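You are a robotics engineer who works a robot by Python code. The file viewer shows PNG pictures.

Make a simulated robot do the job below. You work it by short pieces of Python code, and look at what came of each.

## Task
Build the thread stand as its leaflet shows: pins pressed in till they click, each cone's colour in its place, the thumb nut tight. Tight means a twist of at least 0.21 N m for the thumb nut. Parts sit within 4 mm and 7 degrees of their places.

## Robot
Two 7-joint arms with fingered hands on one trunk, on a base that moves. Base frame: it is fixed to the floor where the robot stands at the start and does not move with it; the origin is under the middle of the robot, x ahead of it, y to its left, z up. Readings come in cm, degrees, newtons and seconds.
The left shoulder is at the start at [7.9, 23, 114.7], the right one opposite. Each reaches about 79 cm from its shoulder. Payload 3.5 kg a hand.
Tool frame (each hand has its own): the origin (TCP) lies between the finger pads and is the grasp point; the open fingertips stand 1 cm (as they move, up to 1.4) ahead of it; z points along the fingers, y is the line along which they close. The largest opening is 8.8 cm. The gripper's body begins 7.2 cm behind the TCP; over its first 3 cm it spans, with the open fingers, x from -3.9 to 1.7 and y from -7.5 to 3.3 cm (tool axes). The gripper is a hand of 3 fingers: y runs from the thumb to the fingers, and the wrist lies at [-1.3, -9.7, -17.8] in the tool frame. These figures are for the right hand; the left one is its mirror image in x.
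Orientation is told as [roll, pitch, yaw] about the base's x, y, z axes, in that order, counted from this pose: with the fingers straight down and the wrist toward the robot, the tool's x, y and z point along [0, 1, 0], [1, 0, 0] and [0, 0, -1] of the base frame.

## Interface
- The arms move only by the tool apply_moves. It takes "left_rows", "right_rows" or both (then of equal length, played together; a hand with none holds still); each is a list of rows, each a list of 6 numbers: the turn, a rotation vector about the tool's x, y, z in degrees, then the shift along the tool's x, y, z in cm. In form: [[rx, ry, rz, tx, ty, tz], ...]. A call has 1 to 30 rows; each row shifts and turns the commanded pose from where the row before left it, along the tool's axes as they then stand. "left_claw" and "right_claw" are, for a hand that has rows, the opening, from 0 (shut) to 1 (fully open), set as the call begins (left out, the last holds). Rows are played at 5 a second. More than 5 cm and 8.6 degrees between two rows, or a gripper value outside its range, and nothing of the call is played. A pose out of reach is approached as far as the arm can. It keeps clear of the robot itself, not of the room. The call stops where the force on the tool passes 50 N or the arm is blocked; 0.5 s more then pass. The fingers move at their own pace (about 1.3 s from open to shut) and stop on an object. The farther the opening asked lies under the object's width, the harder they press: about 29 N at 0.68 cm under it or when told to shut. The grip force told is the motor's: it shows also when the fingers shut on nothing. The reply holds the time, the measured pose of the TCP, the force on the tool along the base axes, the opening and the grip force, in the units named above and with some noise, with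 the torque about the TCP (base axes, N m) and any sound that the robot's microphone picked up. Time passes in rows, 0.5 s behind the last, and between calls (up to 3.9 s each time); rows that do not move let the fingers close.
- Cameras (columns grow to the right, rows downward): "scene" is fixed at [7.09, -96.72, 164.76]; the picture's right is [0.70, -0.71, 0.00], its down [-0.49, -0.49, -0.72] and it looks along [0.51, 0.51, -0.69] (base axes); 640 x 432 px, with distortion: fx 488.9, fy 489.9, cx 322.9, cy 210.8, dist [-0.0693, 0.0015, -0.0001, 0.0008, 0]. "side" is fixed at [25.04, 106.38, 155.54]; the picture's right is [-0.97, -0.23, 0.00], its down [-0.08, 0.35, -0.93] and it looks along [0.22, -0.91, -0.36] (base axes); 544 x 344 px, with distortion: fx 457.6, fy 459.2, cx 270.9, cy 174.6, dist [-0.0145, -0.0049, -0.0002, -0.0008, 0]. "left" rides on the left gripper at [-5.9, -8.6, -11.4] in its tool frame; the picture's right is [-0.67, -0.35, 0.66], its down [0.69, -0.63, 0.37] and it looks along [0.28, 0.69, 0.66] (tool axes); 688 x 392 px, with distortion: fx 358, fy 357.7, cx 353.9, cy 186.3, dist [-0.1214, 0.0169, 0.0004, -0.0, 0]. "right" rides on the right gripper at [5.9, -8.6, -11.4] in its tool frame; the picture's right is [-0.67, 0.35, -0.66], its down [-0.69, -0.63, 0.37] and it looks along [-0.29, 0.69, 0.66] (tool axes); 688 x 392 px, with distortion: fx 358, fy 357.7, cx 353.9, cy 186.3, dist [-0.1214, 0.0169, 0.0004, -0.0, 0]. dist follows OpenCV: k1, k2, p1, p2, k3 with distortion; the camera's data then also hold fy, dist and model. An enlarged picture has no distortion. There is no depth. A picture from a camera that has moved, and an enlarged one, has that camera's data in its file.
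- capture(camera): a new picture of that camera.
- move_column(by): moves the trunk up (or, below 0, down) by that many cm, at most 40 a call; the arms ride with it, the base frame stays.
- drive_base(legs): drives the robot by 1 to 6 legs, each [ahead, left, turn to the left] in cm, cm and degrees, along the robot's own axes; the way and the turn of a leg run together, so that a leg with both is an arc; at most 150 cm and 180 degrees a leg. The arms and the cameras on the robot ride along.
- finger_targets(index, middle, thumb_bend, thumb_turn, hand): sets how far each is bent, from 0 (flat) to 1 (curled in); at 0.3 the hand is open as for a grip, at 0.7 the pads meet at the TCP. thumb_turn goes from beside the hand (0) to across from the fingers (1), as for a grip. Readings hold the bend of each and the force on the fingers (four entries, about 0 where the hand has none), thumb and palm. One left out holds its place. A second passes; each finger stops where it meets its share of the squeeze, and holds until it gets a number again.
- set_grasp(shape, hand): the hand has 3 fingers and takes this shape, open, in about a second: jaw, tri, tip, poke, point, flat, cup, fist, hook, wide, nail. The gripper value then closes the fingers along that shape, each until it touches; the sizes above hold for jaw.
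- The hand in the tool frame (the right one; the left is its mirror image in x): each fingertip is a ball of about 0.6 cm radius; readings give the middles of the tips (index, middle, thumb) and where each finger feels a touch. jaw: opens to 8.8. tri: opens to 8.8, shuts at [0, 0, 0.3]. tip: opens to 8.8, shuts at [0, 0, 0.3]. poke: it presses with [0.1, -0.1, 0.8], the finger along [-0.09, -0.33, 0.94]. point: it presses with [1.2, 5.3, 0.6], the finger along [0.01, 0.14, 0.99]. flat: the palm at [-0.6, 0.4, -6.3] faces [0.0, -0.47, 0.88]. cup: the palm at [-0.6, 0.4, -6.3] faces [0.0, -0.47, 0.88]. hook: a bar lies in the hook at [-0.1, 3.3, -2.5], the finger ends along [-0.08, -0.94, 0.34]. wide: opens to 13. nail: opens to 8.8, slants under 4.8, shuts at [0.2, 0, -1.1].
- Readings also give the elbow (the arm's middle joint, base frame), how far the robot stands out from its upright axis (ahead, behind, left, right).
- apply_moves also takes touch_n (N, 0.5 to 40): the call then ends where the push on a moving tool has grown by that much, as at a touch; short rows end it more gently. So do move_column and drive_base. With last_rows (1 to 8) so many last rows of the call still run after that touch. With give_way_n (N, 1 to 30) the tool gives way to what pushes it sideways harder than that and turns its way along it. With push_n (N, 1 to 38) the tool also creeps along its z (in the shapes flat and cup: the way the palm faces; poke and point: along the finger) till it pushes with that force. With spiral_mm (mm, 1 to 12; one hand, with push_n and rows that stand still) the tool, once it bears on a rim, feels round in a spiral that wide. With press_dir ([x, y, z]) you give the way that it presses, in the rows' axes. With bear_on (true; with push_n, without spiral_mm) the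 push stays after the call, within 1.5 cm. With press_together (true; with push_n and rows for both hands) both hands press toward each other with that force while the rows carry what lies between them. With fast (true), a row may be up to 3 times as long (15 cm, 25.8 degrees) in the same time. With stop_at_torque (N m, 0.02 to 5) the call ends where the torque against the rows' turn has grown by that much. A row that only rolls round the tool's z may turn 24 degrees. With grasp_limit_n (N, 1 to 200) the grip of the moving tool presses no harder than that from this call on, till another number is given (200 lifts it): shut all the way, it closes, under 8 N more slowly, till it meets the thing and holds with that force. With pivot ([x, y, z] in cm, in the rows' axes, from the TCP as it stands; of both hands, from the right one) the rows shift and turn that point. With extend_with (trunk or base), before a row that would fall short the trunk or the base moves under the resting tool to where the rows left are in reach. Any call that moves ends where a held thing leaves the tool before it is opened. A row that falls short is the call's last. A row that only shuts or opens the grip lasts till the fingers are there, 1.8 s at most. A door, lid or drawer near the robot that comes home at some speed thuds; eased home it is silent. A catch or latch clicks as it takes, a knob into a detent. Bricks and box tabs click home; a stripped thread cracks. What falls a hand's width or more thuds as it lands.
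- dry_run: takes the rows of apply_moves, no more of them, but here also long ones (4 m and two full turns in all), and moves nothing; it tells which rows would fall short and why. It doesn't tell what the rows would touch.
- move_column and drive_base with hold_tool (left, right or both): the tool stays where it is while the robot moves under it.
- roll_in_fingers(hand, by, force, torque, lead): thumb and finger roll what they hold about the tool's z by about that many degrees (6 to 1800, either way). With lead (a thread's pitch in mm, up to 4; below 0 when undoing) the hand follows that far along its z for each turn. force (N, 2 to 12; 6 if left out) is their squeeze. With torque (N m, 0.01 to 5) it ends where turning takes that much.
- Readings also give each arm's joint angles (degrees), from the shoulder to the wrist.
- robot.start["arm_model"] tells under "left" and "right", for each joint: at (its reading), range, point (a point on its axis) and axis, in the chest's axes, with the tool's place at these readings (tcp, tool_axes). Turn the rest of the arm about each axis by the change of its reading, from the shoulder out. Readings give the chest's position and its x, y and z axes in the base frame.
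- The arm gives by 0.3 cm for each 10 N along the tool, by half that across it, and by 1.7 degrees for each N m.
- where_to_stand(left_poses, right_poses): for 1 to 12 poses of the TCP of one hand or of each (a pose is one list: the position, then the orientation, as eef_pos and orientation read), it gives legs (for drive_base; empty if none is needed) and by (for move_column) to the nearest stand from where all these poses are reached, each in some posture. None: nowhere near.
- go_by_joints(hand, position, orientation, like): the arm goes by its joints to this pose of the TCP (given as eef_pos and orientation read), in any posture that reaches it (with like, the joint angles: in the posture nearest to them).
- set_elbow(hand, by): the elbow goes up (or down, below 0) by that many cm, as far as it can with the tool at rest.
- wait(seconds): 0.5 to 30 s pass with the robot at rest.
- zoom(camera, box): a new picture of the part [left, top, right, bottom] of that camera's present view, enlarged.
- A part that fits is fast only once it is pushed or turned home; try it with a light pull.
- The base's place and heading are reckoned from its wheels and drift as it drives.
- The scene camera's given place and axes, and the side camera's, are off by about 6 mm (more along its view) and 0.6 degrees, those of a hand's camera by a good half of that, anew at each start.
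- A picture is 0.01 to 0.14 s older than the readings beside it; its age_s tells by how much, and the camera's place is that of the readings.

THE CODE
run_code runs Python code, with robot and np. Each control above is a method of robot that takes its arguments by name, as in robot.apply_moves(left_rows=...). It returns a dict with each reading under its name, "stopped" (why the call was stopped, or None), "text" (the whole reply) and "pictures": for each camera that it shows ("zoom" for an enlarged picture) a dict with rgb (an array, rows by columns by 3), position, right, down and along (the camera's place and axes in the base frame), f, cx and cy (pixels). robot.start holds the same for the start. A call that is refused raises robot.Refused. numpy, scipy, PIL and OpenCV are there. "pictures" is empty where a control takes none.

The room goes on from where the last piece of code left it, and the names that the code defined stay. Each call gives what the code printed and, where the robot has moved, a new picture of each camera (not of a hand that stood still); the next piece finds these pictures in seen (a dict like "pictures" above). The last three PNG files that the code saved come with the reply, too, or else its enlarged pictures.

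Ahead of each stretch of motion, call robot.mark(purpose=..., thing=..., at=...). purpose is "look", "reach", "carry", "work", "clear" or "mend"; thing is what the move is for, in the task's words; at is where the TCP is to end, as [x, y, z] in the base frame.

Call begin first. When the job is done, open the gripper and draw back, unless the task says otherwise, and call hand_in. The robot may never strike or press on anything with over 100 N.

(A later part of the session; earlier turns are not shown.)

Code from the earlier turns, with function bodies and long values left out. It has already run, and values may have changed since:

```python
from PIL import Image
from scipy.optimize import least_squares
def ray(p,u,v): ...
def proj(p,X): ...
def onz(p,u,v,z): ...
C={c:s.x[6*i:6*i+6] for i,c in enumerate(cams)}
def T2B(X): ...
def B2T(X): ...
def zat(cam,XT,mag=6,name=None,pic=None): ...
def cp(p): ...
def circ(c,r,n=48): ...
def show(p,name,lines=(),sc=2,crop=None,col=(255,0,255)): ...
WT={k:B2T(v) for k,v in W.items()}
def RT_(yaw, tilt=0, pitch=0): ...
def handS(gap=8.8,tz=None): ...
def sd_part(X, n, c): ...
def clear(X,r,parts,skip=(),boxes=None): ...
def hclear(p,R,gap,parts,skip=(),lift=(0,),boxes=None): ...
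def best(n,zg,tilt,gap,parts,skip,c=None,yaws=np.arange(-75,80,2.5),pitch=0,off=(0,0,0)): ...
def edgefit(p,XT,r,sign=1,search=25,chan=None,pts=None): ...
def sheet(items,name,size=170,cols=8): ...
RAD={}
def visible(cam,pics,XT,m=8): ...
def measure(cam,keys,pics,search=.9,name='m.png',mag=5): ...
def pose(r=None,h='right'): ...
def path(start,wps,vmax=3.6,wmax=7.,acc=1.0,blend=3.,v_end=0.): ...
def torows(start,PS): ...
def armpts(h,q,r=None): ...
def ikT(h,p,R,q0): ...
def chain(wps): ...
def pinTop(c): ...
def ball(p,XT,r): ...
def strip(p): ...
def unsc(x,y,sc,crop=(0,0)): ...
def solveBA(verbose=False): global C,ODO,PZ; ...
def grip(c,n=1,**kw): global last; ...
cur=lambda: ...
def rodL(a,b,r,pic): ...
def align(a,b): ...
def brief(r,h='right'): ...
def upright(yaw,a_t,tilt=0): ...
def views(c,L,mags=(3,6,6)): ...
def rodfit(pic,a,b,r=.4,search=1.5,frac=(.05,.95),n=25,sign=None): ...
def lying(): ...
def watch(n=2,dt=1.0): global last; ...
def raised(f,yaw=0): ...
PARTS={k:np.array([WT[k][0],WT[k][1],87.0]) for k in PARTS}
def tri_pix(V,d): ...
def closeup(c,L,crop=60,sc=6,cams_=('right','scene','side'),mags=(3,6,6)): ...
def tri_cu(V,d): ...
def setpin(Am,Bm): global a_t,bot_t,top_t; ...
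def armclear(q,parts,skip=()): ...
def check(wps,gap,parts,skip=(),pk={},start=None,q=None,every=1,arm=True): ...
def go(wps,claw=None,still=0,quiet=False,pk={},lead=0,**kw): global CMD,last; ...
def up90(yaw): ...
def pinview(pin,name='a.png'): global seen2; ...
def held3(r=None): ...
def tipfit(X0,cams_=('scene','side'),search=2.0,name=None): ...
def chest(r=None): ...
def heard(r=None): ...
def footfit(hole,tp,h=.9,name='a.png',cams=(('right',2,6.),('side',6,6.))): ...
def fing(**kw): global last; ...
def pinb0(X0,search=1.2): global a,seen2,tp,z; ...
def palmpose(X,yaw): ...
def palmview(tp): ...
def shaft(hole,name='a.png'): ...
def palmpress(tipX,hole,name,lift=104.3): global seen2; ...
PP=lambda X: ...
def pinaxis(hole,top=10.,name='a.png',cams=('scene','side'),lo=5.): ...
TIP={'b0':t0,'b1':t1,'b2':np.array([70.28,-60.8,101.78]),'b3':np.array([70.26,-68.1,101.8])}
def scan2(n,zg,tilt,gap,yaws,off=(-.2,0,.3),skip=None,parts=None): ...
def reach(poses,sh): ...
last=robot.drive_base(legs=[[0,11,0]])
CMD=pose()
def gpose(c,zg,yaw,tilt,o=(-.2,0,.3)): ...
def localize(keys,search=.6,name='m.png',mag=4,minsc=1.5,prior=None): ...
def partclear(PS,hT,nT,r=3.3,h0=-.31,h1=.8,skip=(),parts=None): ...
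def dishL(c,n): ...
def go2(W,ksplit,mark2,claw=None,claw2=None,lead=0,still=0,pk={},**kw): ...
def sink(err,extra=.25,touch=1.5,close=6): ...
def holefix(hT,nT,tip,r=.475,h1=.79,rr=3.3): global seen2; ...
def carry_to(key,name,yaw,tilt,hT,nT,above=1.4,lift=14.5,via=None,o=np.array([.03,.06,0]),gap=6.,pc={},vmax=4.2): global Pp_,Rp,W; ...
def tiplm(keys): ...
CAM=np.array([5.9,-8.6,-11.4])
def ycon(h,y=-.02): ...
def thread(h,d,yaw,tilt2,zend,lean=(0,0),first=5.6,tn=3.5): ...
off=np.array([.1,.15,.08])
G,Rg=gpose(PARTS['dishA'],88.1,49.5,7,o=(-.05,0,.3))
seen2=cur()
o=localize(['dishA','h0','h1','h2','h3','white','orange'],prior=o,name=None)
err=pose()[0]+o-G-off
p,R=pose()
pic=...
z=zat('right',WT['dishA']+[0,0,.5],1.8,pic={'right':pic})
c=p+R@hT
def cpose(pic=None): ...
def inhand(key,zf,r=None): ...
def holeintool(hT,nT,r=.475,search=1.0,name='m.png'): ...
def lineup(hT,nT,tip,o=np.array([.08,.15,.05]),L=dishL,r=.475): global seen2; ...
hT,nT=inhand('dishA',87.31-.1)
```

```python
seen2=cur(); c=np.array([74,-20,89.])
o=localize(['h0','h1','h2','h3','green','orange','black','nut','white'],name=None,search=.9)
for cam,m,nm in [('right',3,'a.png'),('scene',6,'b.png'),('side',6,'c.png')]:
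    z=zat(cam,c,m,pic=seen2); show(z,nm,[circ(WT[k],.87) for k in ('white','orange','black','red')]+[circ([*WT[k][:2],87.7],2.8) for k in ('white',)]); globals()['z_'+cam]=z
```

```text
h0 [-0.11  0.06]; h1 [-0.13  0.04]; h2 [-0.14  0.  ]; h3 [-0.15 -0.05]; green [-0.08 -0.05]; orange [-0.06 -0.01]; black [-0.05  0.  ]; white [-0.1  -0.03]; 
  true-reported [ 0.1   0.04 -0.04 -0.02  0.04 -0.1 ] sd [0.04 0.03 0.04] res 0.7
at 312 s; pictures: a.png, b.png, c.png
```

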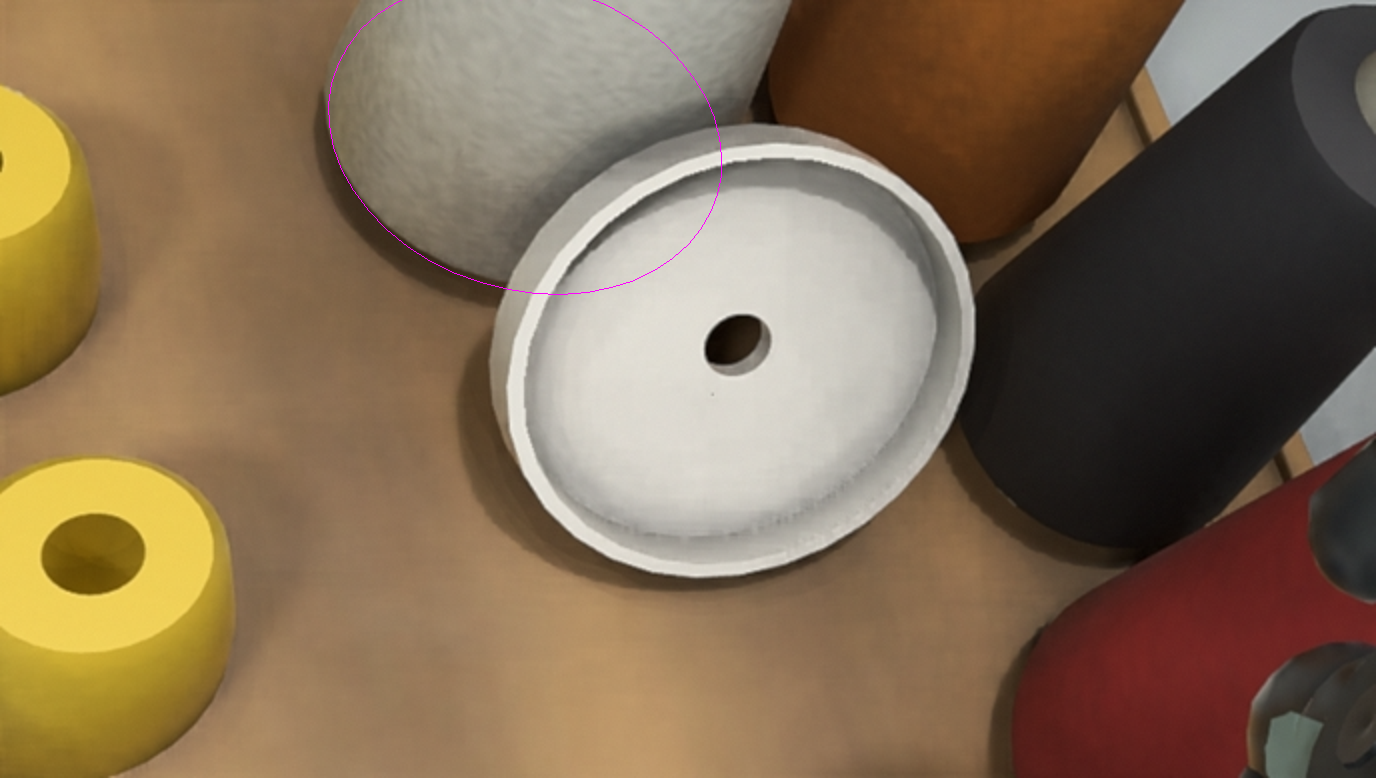

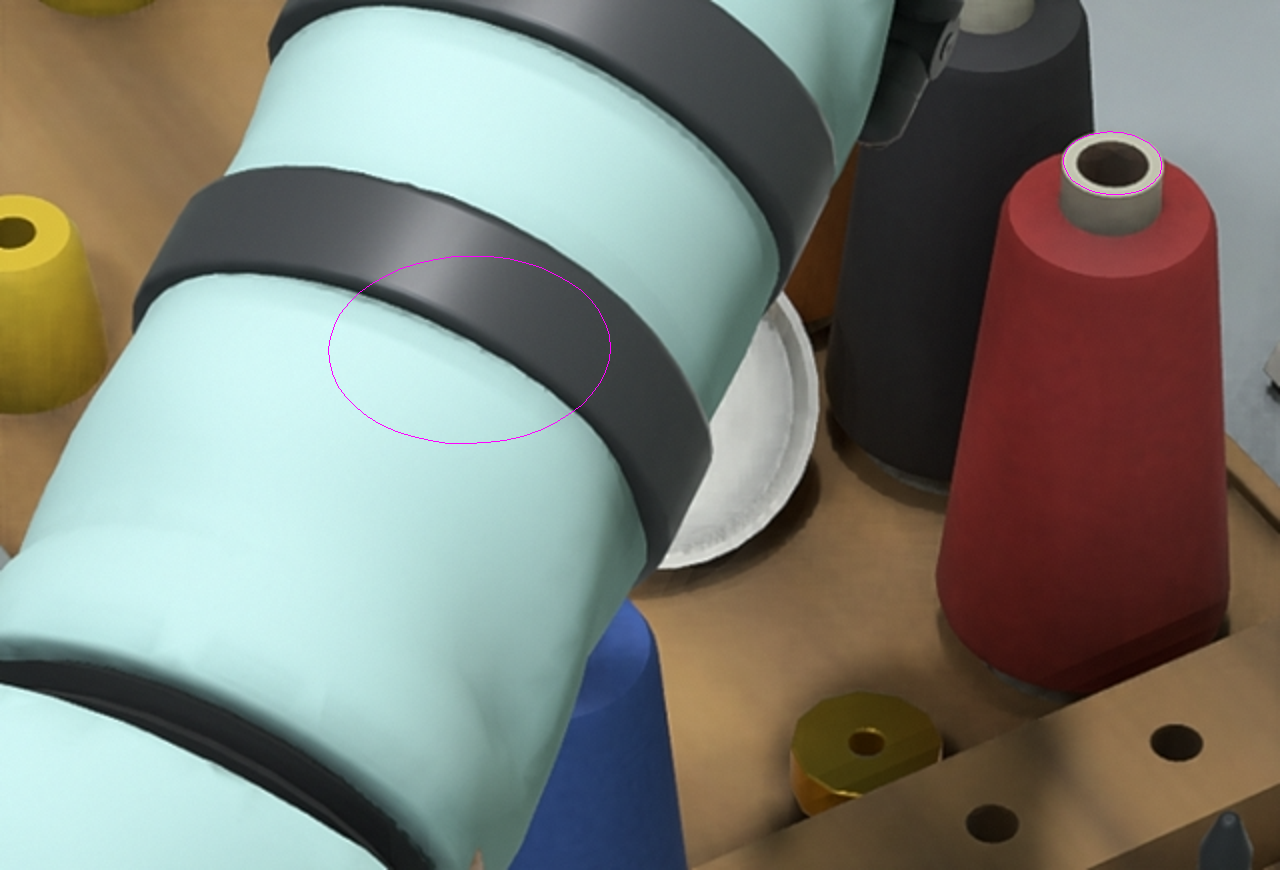

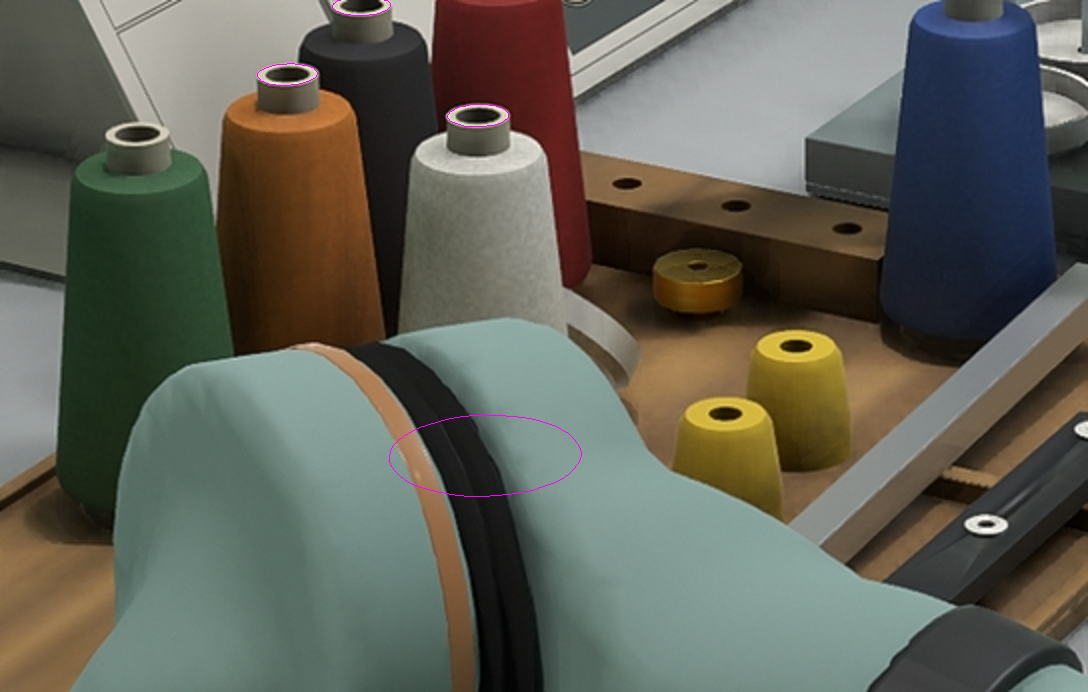

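```python
qh=cp(z_right); qs=cp(z_scene)
top_h=[(507,390),(520,318),(560,252),(640,183),(740,146),(830,150),(910,190),(962,260),(975,330),(955,410),(890,502),(800,560),(700,576),(600,550),(535,485)]
top_s=[(785,297),(810,345),(819,400),(805,465),(765,525),(715,558),(665,568)]
hol=(738,344)
def fitdish(x):
    c=x[:3]; n=np.array([x[3],x[4],1.]); n/=np.linalg.norm(n); A=align([0,0,1],n); Ct=circ([0,0,.79],3.3,360)@A.T+c; e=[]
    for q_,pts,oo in ((qh,top_h,o),(qs,top_s,0)):
        U=proj(q_,T2B(Ct-oo)); s=q_['f']/((T2B(c)-q_['position'])@q_['along'])
        e+=[np.linalg.norm(U-np.array(unsc(*t,2)),axis=1).min()/s for t in pts]
    e+=list(3*(proj(qh,T2B(c-o))-np.array(unsc(*hol,2)))/ (qh['f']/((T2B(c)-qh['position'])@qh['along'])))
    return np.array(e)
s=least_squares(fitdish,[74,-20,89.5,0,-1.]); dc=s.x[:3]; dn=np.array([s.x[3],s.x[4],1.]); dn/=np.linalg.norm(dn)
print(dc,dn,'tilt',np.degrees(np.arccos(dn[2])),'azimuth',np.degrees(np.arctan2(dn[1],dn[0])),np.abs(s.fun).max())
A=align([0,0,1],dn); low=(circ([0,0,-.11],3.3,72)@A.T+dc); print('lowest',low[np.argmin(low[:,2])],'highest',low[np.argmax(low[:,2])])
Xs=np.vstack([circ([0,0,h],r,48)@A.T+dc for h,r in [(-.11,3.3),(-.31,3.),(-.31,2.),(.79,3.3)]])
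print({k:round(sd_part(Xs,k,PARTS[k]).min(),2) for k in ('white','orange','black','red','h0','nut')})
show(z_right,'a.png',dishL(dc-o,dn)); show(z_scene,'b.png',dishL(dc,dn)); show(z_side,'c.png',dishL(dc,dn))
```

```text
[ 74.23 -19.62  89.47] [-0.08 -0.74  0.67] tilt 47.864617144441645 azimuth -96.46277601281074 0.05270131713705977
lowest [ 74.07 -21.75  86.95] highest [ 74.4  -17.33  91.84]
{'white': np.float64(0.07), 'orange': np.float64(1.81), 'black': np.float64(0.78), 'red': np.float64(3.21), 'h0': np.float64(3.54), 'nut': np.float64(5.02)}
at 312 s; pictures: a.png, b.png, c.png
```

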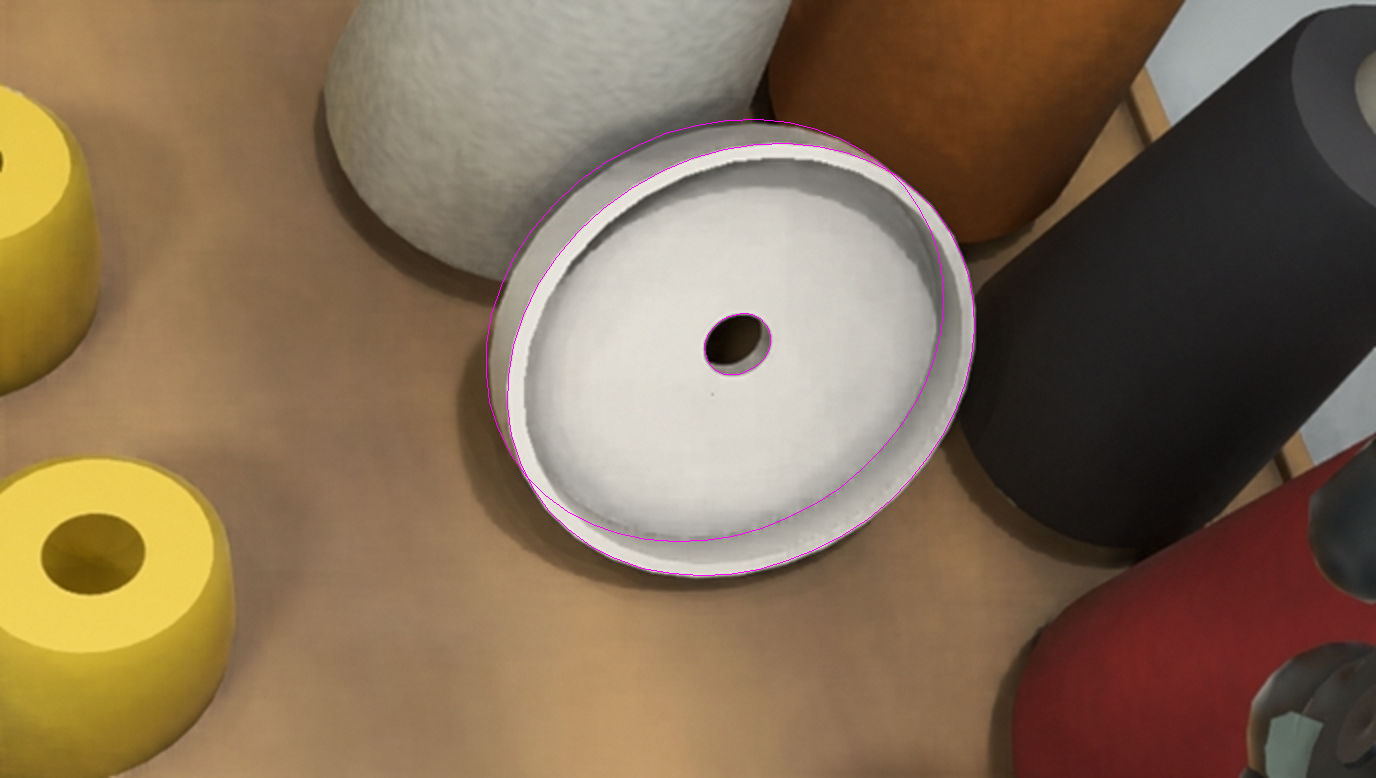

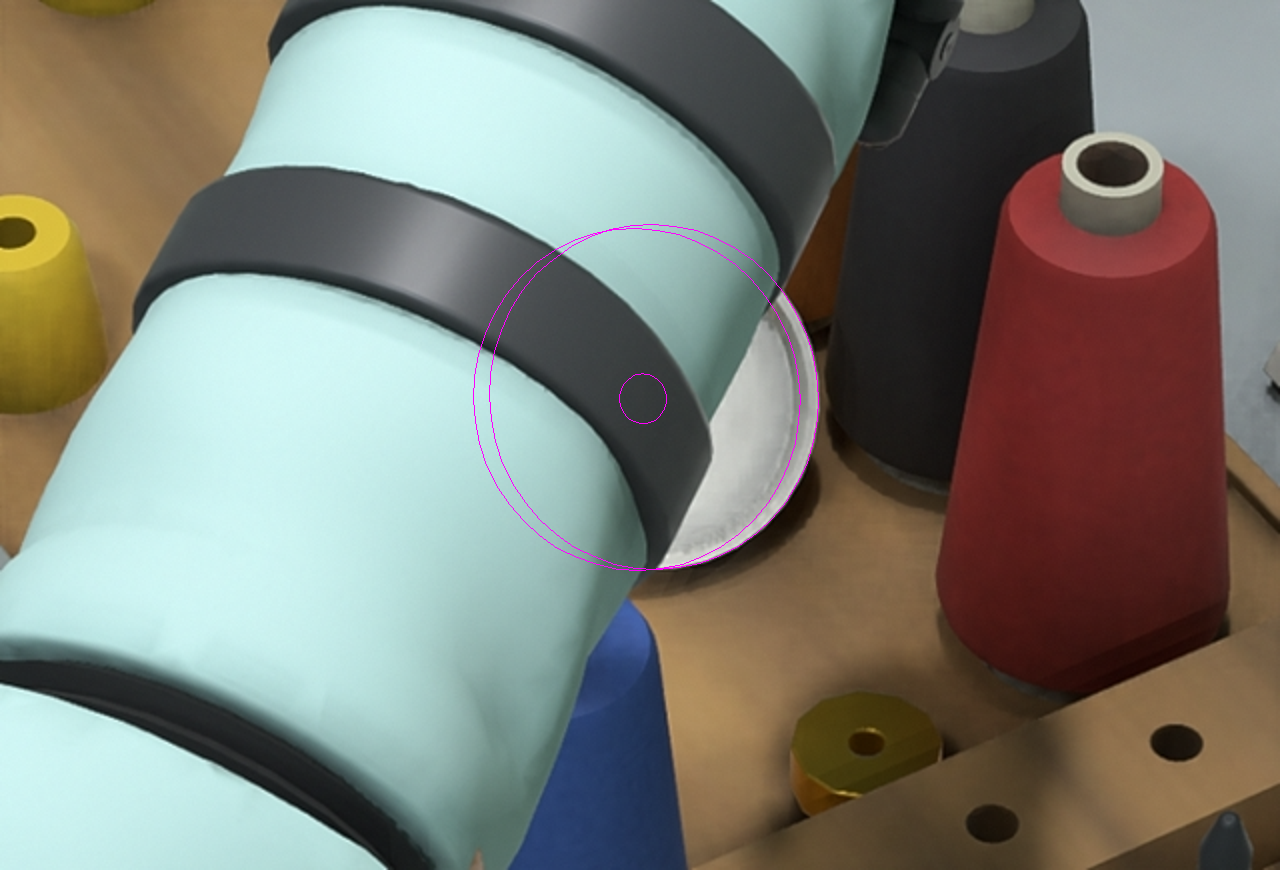

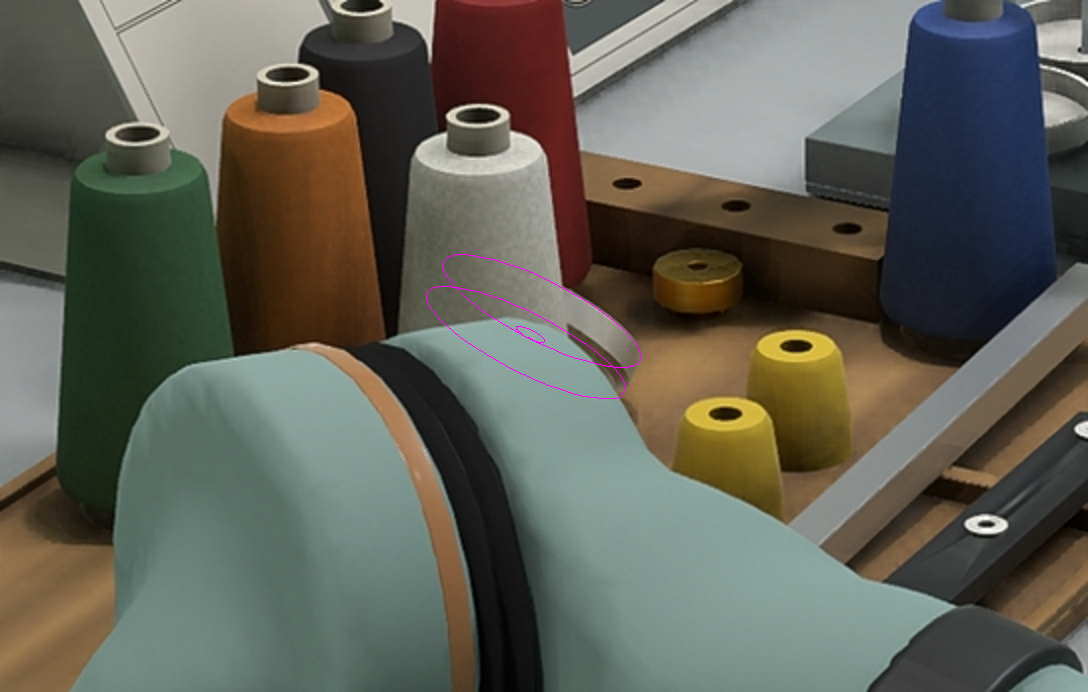

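```python
for cu,cv in [(72.4,-22.5),(72.0,-23.0),(71.6,-22.6),(72.4,-23.2),(71.5,-23.6),(71.8,-22.0)]:
    P2=dict(PARTS,dishA=np.array([cu,cv,87.])); Xc=circ([cu,cv,87.5],3.3)
    print((cu,cv),'free',round(clear(Xc,0,PARTS,('table',))[0],2),end=' '); best('dishA',88.05,3,7.3,P2,('dishA',),off=(-.1,0,0))
```

```text
(72.4, -22.5) free 1.53 dishA tilt 3 -75:-0.15(nut) -48:0.40(red) -35:0.38(red) 8:0.44(black) 48:0.75(white)
(72.0, -23.0) free 1.29 dishA tilt 3 -75:-0.28(nut) -40:0.44(nut) 12:0.81(black) 48:0.94(table)
(71.6, -22.6) free 0.79 dishA tilt 3 -72:0.13(nut) -40:0.54(h0) 28:0.90(black) 38:0.93(blue) 78:-0.23(white)
(72.4, -23.2) free 1.06 dishA tilt 3 -75:-0.61(nut) -45:0.10(red) -30:0.05(red) 12:0.57(black) 52:0.94(table)
(71.5, -23.6) free 0.94 dishA tilt 3 -68:-0.62(nut) -38:-0.09(nut) 10:0.78(blue) 58:0.94(table)
(71.8, -22.0) free 0.87 dishA tilt 3 -72:0.42(nut) -42:0.94(table) -40:0.94(table) 35:0.90(black) 78:-0.86(white)
at 312 s; pictures: none, as the robot has not moved
```

```python
robot.mark(purpose='mend',thing='fourth dish',at=list(T2B([74,-21.7,88.2])))
last=robot.set_grasp(shape='poke',hand='right'); brief(last); CMD=pose()
Rk=RT_(12,0,12); off=np.array([.1,.1,0.])
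for X in ([74,-21.7,88.15],[73,-23.7,88.3],[70.6,-25.2,88.35]): print(hclear(np.array(X),Rk,0.,PARTS))
W=[(np.array([73.9,-22.2,100.5])-off,Rk,None,3),(np.array([73.9,-21.8,92.])-off,Rk,2.)]
PS,_=check(W,.5,PARTS,start=CMD)
```

```text
t 313.6 stop None | T [ 71.99 -28.84 104.  ] ori [ 8.5 -0.9 36.5] F [ 0.   0.3 -0.2] M [-0.02  0.04  0.03] gap 0.0 grip 0.1 
   tips [[0.09, 0.62, 0.42], [-0.83, -0.18, -3.44], [0.86, 0.24, -3.28]] ff [0.0, 0.0, 0.0, 0.0, 0.1, 0.0] 
   q [46.3, 67.5, -25.5, 101.0, 110.4, -81.4, 24.5] elbow [ 42. -51. 114.] chest z 119.95
   touch None meanF None
(np.float64(-0.35733692270763384), 'black')
(np.float64(0.408439334590868), 'red')
(np.float64(0.9821496446748825), 'nut')
11 rows: 6.7red 6.1red 5.3red 4.5red 4.2red 3.4black 2.3black 0.9black 0.4black 0.2black 0.2black
   arm (np.float64(7.9), 'blue', 10) q end [ 55.  51. -49.  97.  81. -89.  66.] elbow [ 48. -44. 110.] err 0.00
at 314 s; pictures: scene, right, side
```

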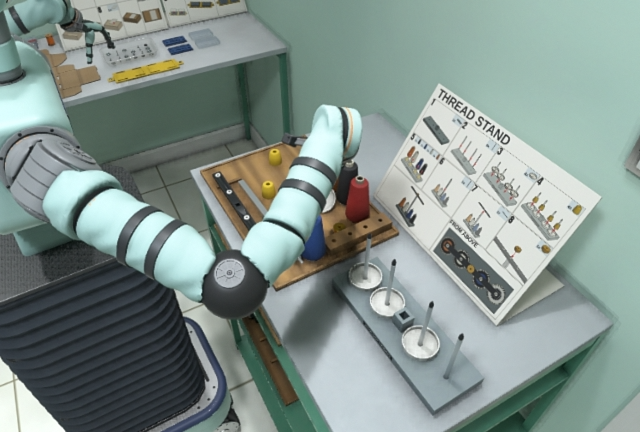

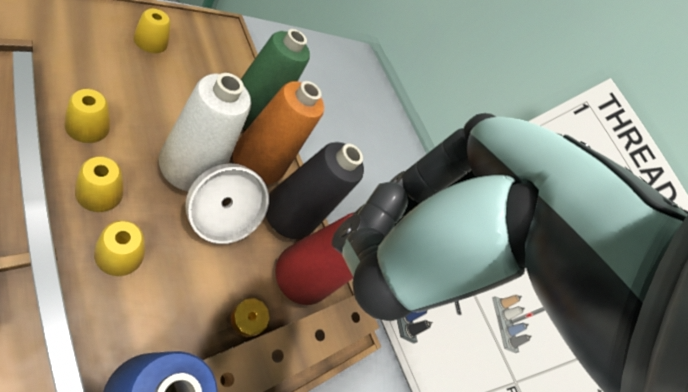

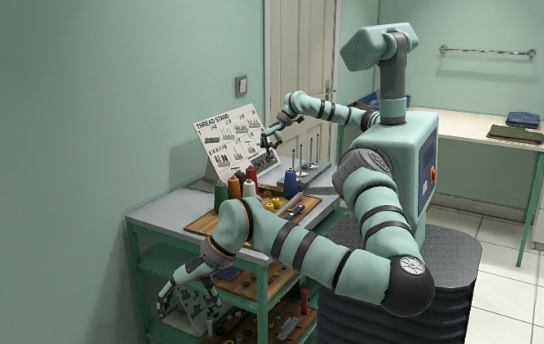

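```python
ft=np.array([.1,.45,.42])
drag=[np.array([74.0,-21.7,87.85]),np.array([73.0,-23.7,88.0]),np.array([70.6,-25.2,88.08])]
A=align([0,0,1],dn); DP=np.vstack([circ([0,0,h],r,36)@A.T+dc for h,r in [(0,1),(0,2),(0,3),(.79,3.2)]])
Sh=handS(0.); Sh=Sh[Sh[:,2]<-2.2]
res=[]
for y in range(-30,61,10):
    for tl in (-10,-5,0,5,10):
        for pt in (-10,-5,0,5):
            R_=RT_(y,tl,pt); cs=[]
            for X in drag:
                P_=X-R_@ft; Xh=Sh[:,:3]@R_.T+P_
                cs.append(clear(np.vstack([Xh,Xh+[0,0,3],Xh+[0,0,6]]),np.tile(Sh[:,3],3),PARTS))
            Xh=Sh[:,:3]@R_.T+drag[0]-R_@ft; dd=(np.linalg.norm(Xh[:,None]-DP[None],axis=2).min(1)-Sh[:,3]).min()
            res.append((min(min(c_[0] for c_ in cs),dd+.3),y,tl,pt,[(round(c_[0],1),c_[1]) for c_ in cs],round(dd,1)))
res.sort(key=lambda t:-t[0])
for r_ in res[:8]: print(r_)
```

```text
(np.float64(1.1447533248509572), -30, 5, 0, [(np.float64(1.3), 'red'), (np.float64(1.7), 'red'), (np.float64(1.7), 'nut')], np.float64(0.8))
(np.float64(1.1232932253916237), -20, 0, 0, [(np.float64(1.2), 'black'), (np.float64(1.2), 'red'), (np.float64(1.8), 'nut')], np.float64(0.8))
(np.float64(1.1158717796782278), -30, 0, 0, [(np.float64(1.3), 'black'), (np.float64(1.6), 'red'), (np.float64(1.8), 'nut')], np.float64(0.8))
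(np.float64(1.1124073954781493), -10, 0, -5, [(np.float64(1.4), 'black'), (np.float64(1.3), 'red'), (np.float64(1.4), 'blue')], np.float64(0.8))
(np.float64(1.0802173972426634), -30, -5, 0, [(np.float64(1.1), 'black'), (np.float64(1.5), 'red'), (np.float64(1.9), 'nut')], np.float64(0.8))
(np.float64(1.0796568238460469), -20, 5, 0, [(np.float64(1.1), 'red'), (np.float64(1.2), 'red'), (np.float64(1.2), 'blue')], np.float64(1.0))
(np.float64(1.0734002012392097), -30, 10, 0, [(np.float64(1.3), 'red'), (np.float64(1.6), 'nut'), (np.float64(1.1), 'blue')], np.float64(0.9))
(np.float64(1.0293010380233163), -30, 0, 5, [(np.float64(1.0), 'red'), (np.float64(1.3), 'red'), (np.float64(1.5), 'nut')], np.float64(0.8))
at 314 s; pictures: none, as the robot has not moved
```

```python
Rk=RT_(-22,3,0); off=np.array([.08,.1,0.]); FP=lambda X:np.array(X,float)-Rk@ft-off
W=[(FP([73.3,-22.3,101.]),Rk,None,2.5),(FP([73.7,-22.,95.]),Rk,2.,2),(FP([73.95,-21.75,90.3]),Rk,1.6)]
PS,_=check(W,0.,PARTS,start=CMD)
go(W,still=1)
seen2=cur(); o=localize(['h0','h1','h2','h3','white','orange','nut'],prior=off,name=None)
p,R=cpose(seen2['right']); tipc=p+o+R@np.array(last['right_fingertips'][0]); print('fingertip',tipc,'camera-read',p-pose()[0])
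for cam,m,nm in [('right',2,'a.png'),('scene',6,'b.png')]:
    oo=o if cam=='right' else 0
    z=zat(cam,np.array([74,-21,89.]),m,pic=seen2); show(z,nm,dishL(dc-oo,dn)+[ball(z,tipc-oo,.5),ball(z,drag[0]-oo,.45)])
```

```text
17 rows: 7.0red 6.8red 6.6red 6.2red 6.0red 5.8red 5.6red 5.6red 5.6red 5.4red 4.6red 3.5red 2.2red 1.8red 1.6red 1.5red 1.4red
   arm (np.float64(7.0), 'blue', 16) q end [  53.   50.  -55.  106.   63. -103.  117.] elbow [ 48. -44. 109.] err 0.00
rows 18 miss [0.12 0.21 0.09] [-0.1  0.   0. ]
t 317.4 stop None | T [ 73.53 -21.59  90.8 ] ori [  2.9   0.  -22. ] F [-0.5 -0.1  1.1] M [ 0.02 -0.01  0.02] gap 0.0 grip 0.0 
   tips [[0.22, -0.14, 0.2], [-0.74, -0.36, -3.93], [0.47, -0.17, -3.38]] ff [0.0, 0.1, 0.0, 0.0, 0.0, 0.0] 
   q [54.5, 50.2, -56.1, 106.7, 63.6, -103.0, 118.8] elbow [ 48. -44. 109.] chest z 119.85
   touch None meanF None
white [0.06 0.03]; 
  true-reported [ 0.04  0.05 -0.03  0.   -0.01  0.01] sd [0.12 0.05 0.09] res 0.1
fingertip [ 73.53 -21.25  90.58] camera-read [0.01 0.02 0.01]
at 317 s; pictures: scene, right, side, a.png, b.png
```

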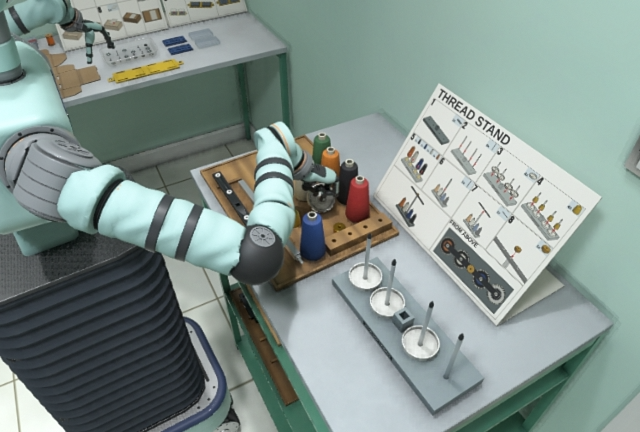

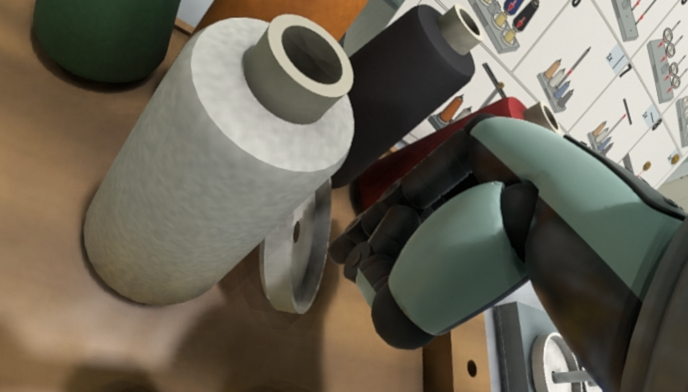

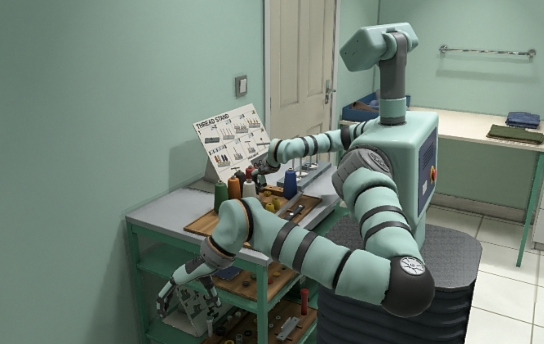

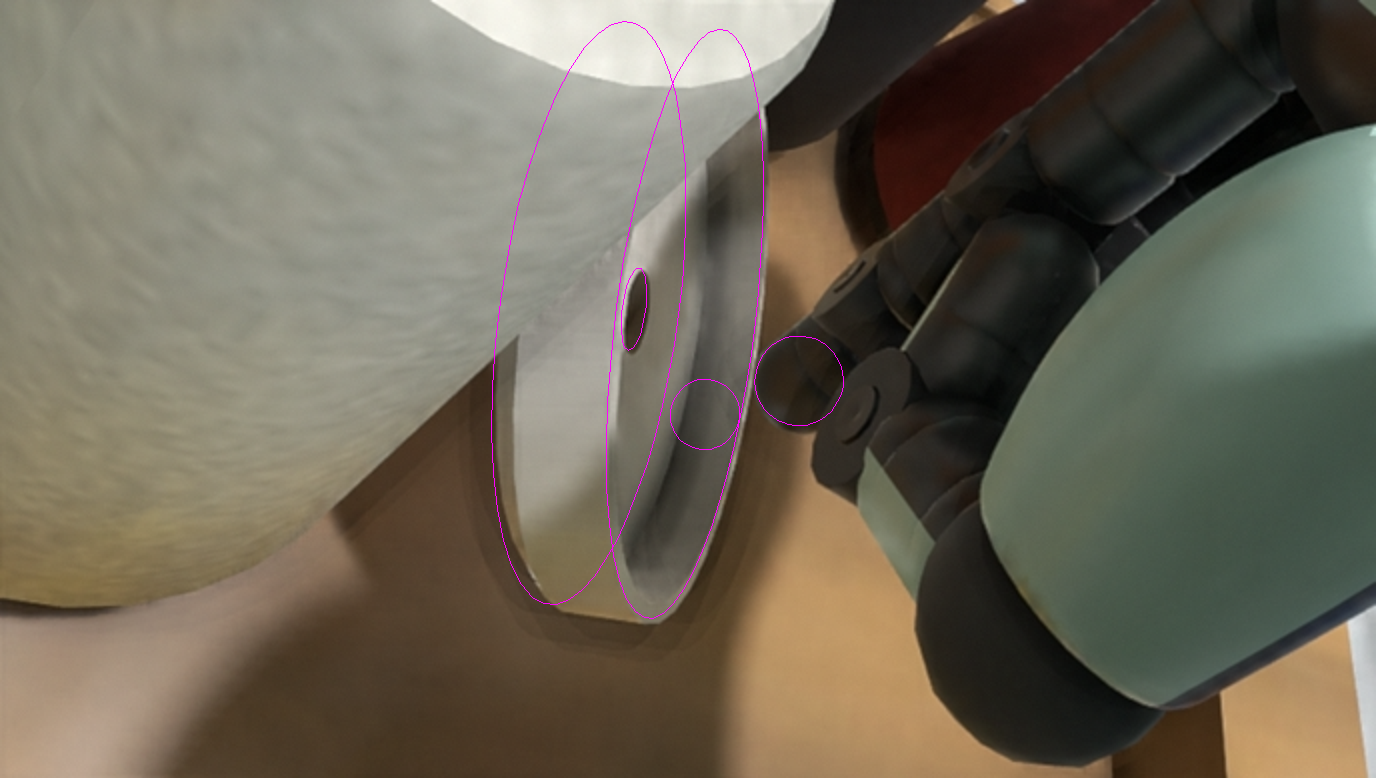

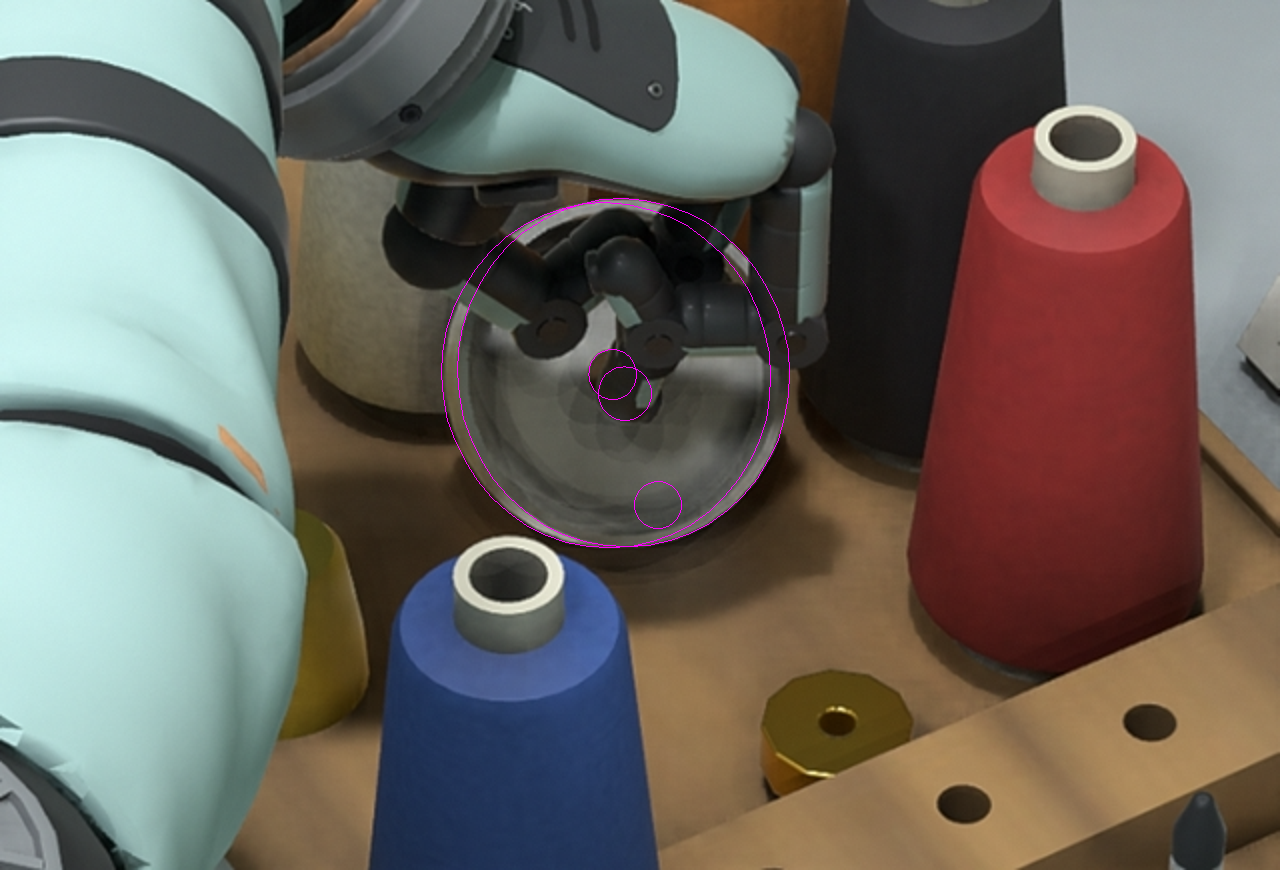

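```python
p,R=CMD
go([(p+[.28,-.42,-1.8],R,.5,.3),(p+[.28,-.42,-2.72],R,.2)],pk=dict(acc=.35),touch_n=1.2)
seen2=cur(); pc,R_=cpose(seen2['right']); tipc=pc+o+R_@np.array(last['right_fingertips'][0]); print('fingertip',tipc)
z=zat('scene',np.array([74,-21,89.]),6,pic=seen2); show(z,'b.png',dishL(dc,dn)+[ball(z,tipc,.5)])
```

```text
rows 9 miss [-0.07  0.17  0.33] [-0.  -0.1 -0.1]
t 319.8 stop stopped in row 9 (right hand): the force on the tool changed by as much as was asked; the commanded pose now lies on the row's line, as far along as the tool got | T [ 73.64 -21.99  88.35] ori [  3.   -0.1 -22.1] F [ 0.6 -0.9  0.9] M [ 0.01  0.01 -0.01] gap 0.0 grip 0.1 
   tips [[0.17, 0.1, 0.31], [-0.74, -0.36, -3.93], [0.47, -0.17, -3.38]] ff [1.8, 0.0, 0.0, 0.0, 0.1, 0.1] 
   q [52.3, 49.2, -57.1, 104.2, 59.0, -98.8, 116.8] elbow [ 47. -44. 108.] chest z 119.84
   >> stopped in row 9 (right hand): the force on the tool changed by as much as was asked; the commanded pose now lies on the row's line, as far along as the tool got
   touch [[0.07, 0.09, 0.74], None, None] meanF None
fingertip [ 74.09 -21.84  87.96]
at 320 s; pictures: scene, right, side, b.png
```

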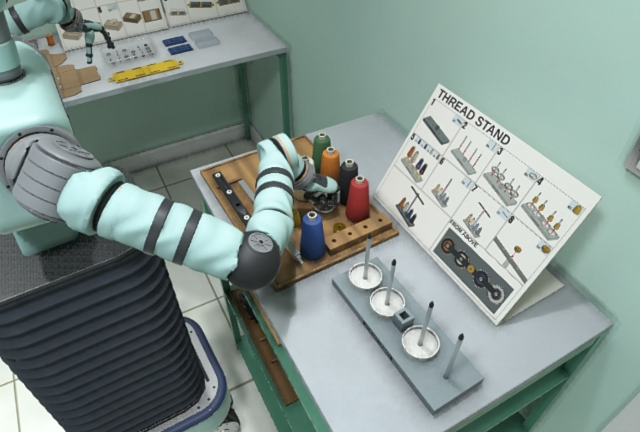

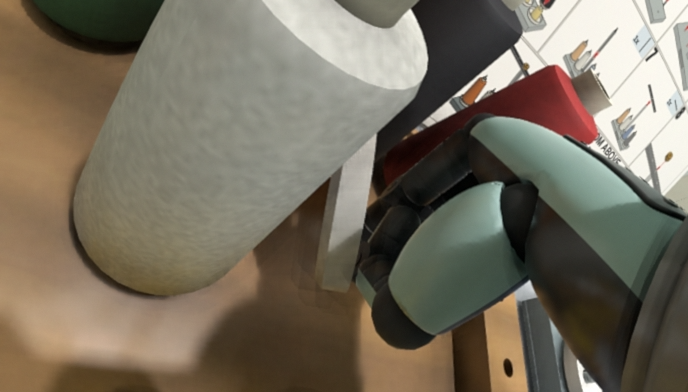

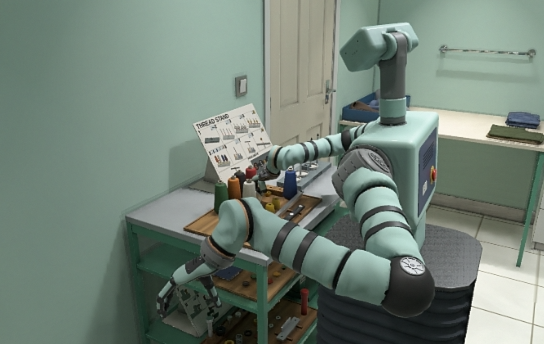

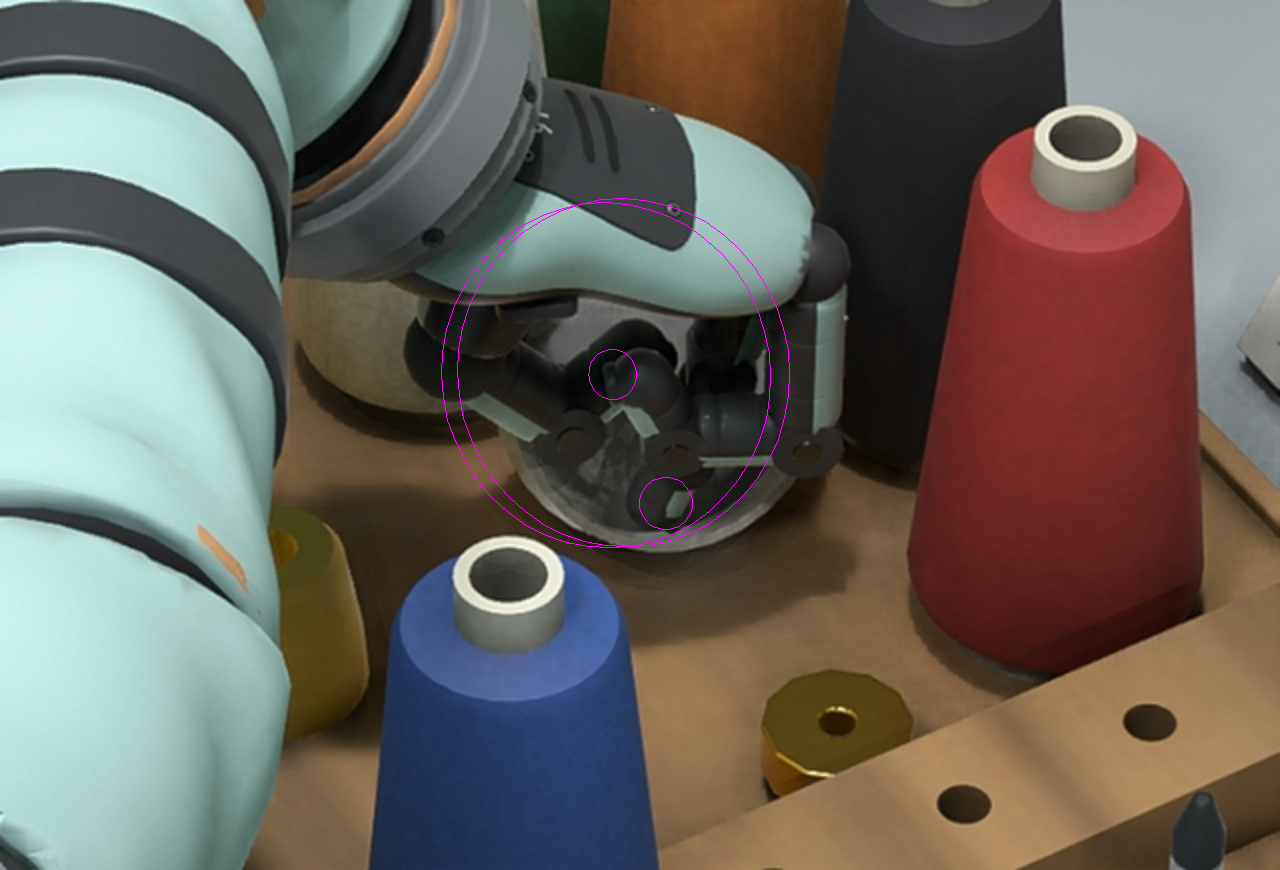

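```python
z_scene=z
z_right=zat('right',np.array([74,-21,90.]),2,pic=seen2); show(z_right,'a.png')
z_side=zat('side',np.array([74,-21,90.]),6,pic=seen2); u,v=proj(cp(z_side),T2B([74,-21,90.])).astype(int); show(z_side,'c.png')
```

```text
at 320 s; pictures: a.png, c.png
```

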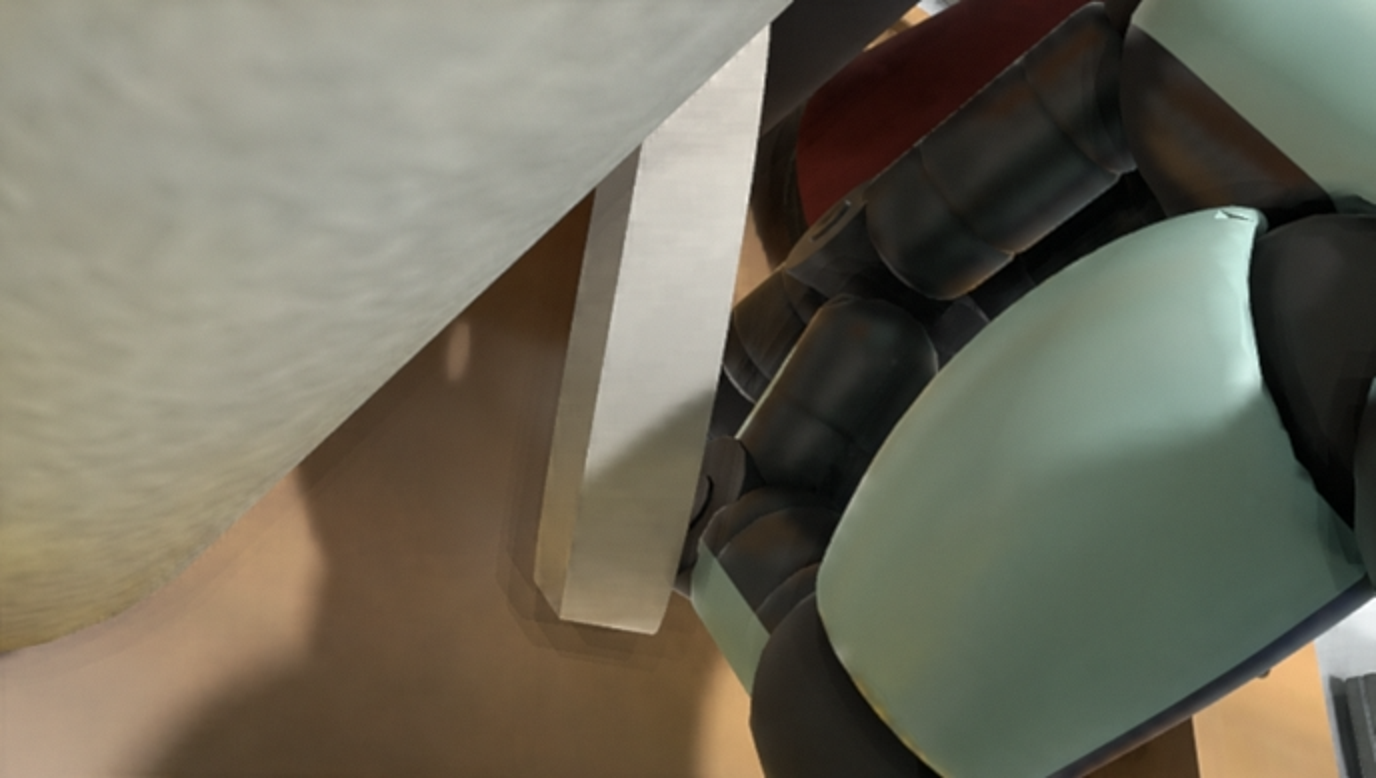

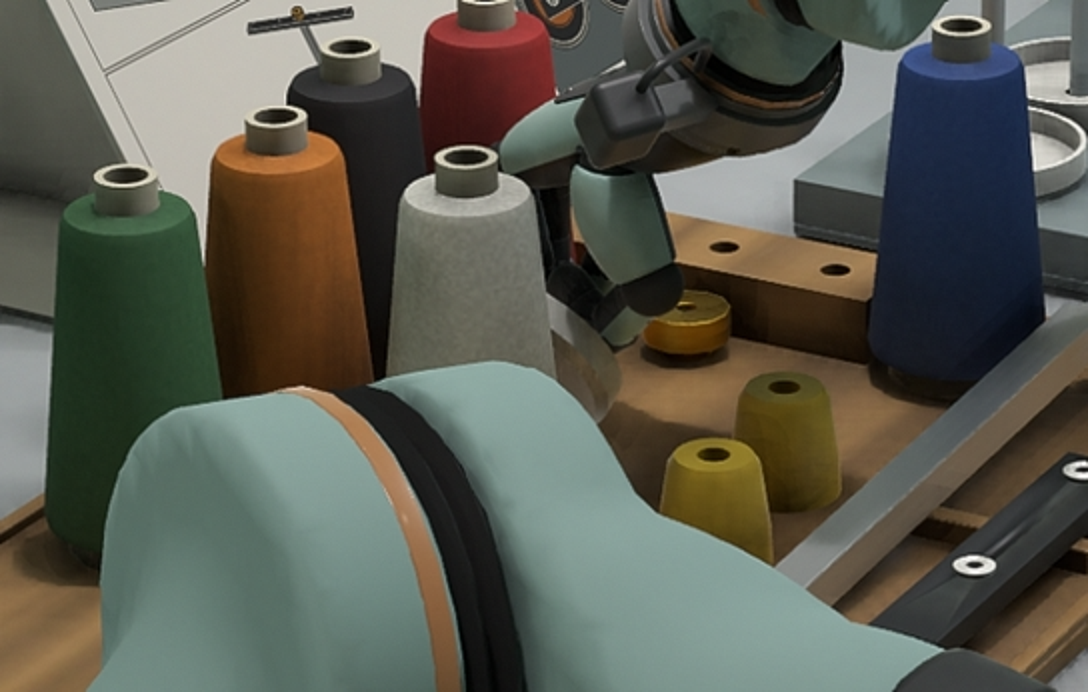

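```python
import inspect
print(pose())
print(CMD)
print(last['text'][:1500])
```

```text
<lambda> ()
(array([ 73.64, -21.99,  88.35]), array([[ 0.37,  0.93,  0.02],
       [ 0.93, -0.38,  0.05],
       [ 0.05,  0.  , -1.  ]]))
(array([ 73.64, -21.99,  88.35]), array([[ 0.37,  0.93,  0.02],
       [ 0.93, -0.38,  0.05],
       [ 0.05,  0.  , -1.  ]]))
clock: 319.8
left_eef_pos: [56.27, 40.95, 102.06]
left_orientation: [-0.5, -0.4, 24.9]
left_force: [0.2, 0.5, -0.6]
left_moment: [-0.01, 0.01, 0.01]
left_finger_gap: 8.78
left_finger_force: 0.1
left_shape: jaw
left_bend: [0.3, 0.3, 0.3, 0.97]
left_finger forces: [0.1, 0.1, 0.0, 0.0, 0.0, 0.0]
left_fingertips: [[-0.5, 4.94, 0.24], [0.88, 4.99, 0.29], [-0.01, -4.86, 0.12]]
left_joint angles: [-49.1, 59.2, 58.6, 129.3, 85.4, -87.4, 67.3]
left_elbow: [18.96, 42.78, 114.11]
right_eef_pos: [65.48, -40.24, 88.35]
right_orientation: [3.0, -0.1, -37.0]
right_force: [0.4, -1.0, 0.9]
right_moment: [0.01, 0.01, -0.01]
right_finger_gap: 0.0
right_finger_force: 0.1
right_shape: poke
right_bend: [0.71, 0.93, 1.0, 1.0]
right_finger forces: [1.8, 0.0, 0.0, 0.0, 0.1, 0.1]
right_fingertips: [[0.17, 0.1, 0.31], [-0.74, -0.36, -3.93], [0.47, -0.17, -3.38]]
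right_touch: [[0.07, 0.09, 0.74], -, -]
right_joint angles: [52.3, 49.2, -57.1, 104.2, 59.0, -98.8, 116.8]
right_elbow: [34.46, -54.86, 107.79]
right joints allow a turn about the tool's z of: [40.0, -300.0]
trunk travel left (down, up): [-27.4, 18.1]
robot x, y, heading: [19.2, -7.67, -14.3]
stands out: [56.5, 26.0, 61.9, 48.5]
chest position: [19.03, -7.85, 119.84]
chest axes: [[0.9647, -0.2478, -0.0891], [0.2487, 0.9686, -0.0009], [0.0865, -0.0213, 0.996]]
stopped in row 9 (right hand): the force on the tool changed by as much as was asked; the commanded pose now lies on the row's line, as far along as the tool got
at 320 s; pictures: none, as the robot has not moved
```

```python
s=cur()
print(type(s), s.keys() if hasattr(s,'keys') else None)
a=zat('scene',(73.5,-21,89),6,'a.png'); b=zat('side',(73.5,-21,89),6,'b.png')
pr=robot.capture(camera='right')
from PIL import Image
Image.fromarray(pr['pictures']['right']['rgb']).resize((1376,784),Image.LANCZOS).save('c.png')
```

```text
<class 'dict'> dict_keys(['right', 'scene', 'side'])
at 320 s; pictures: c.png
```

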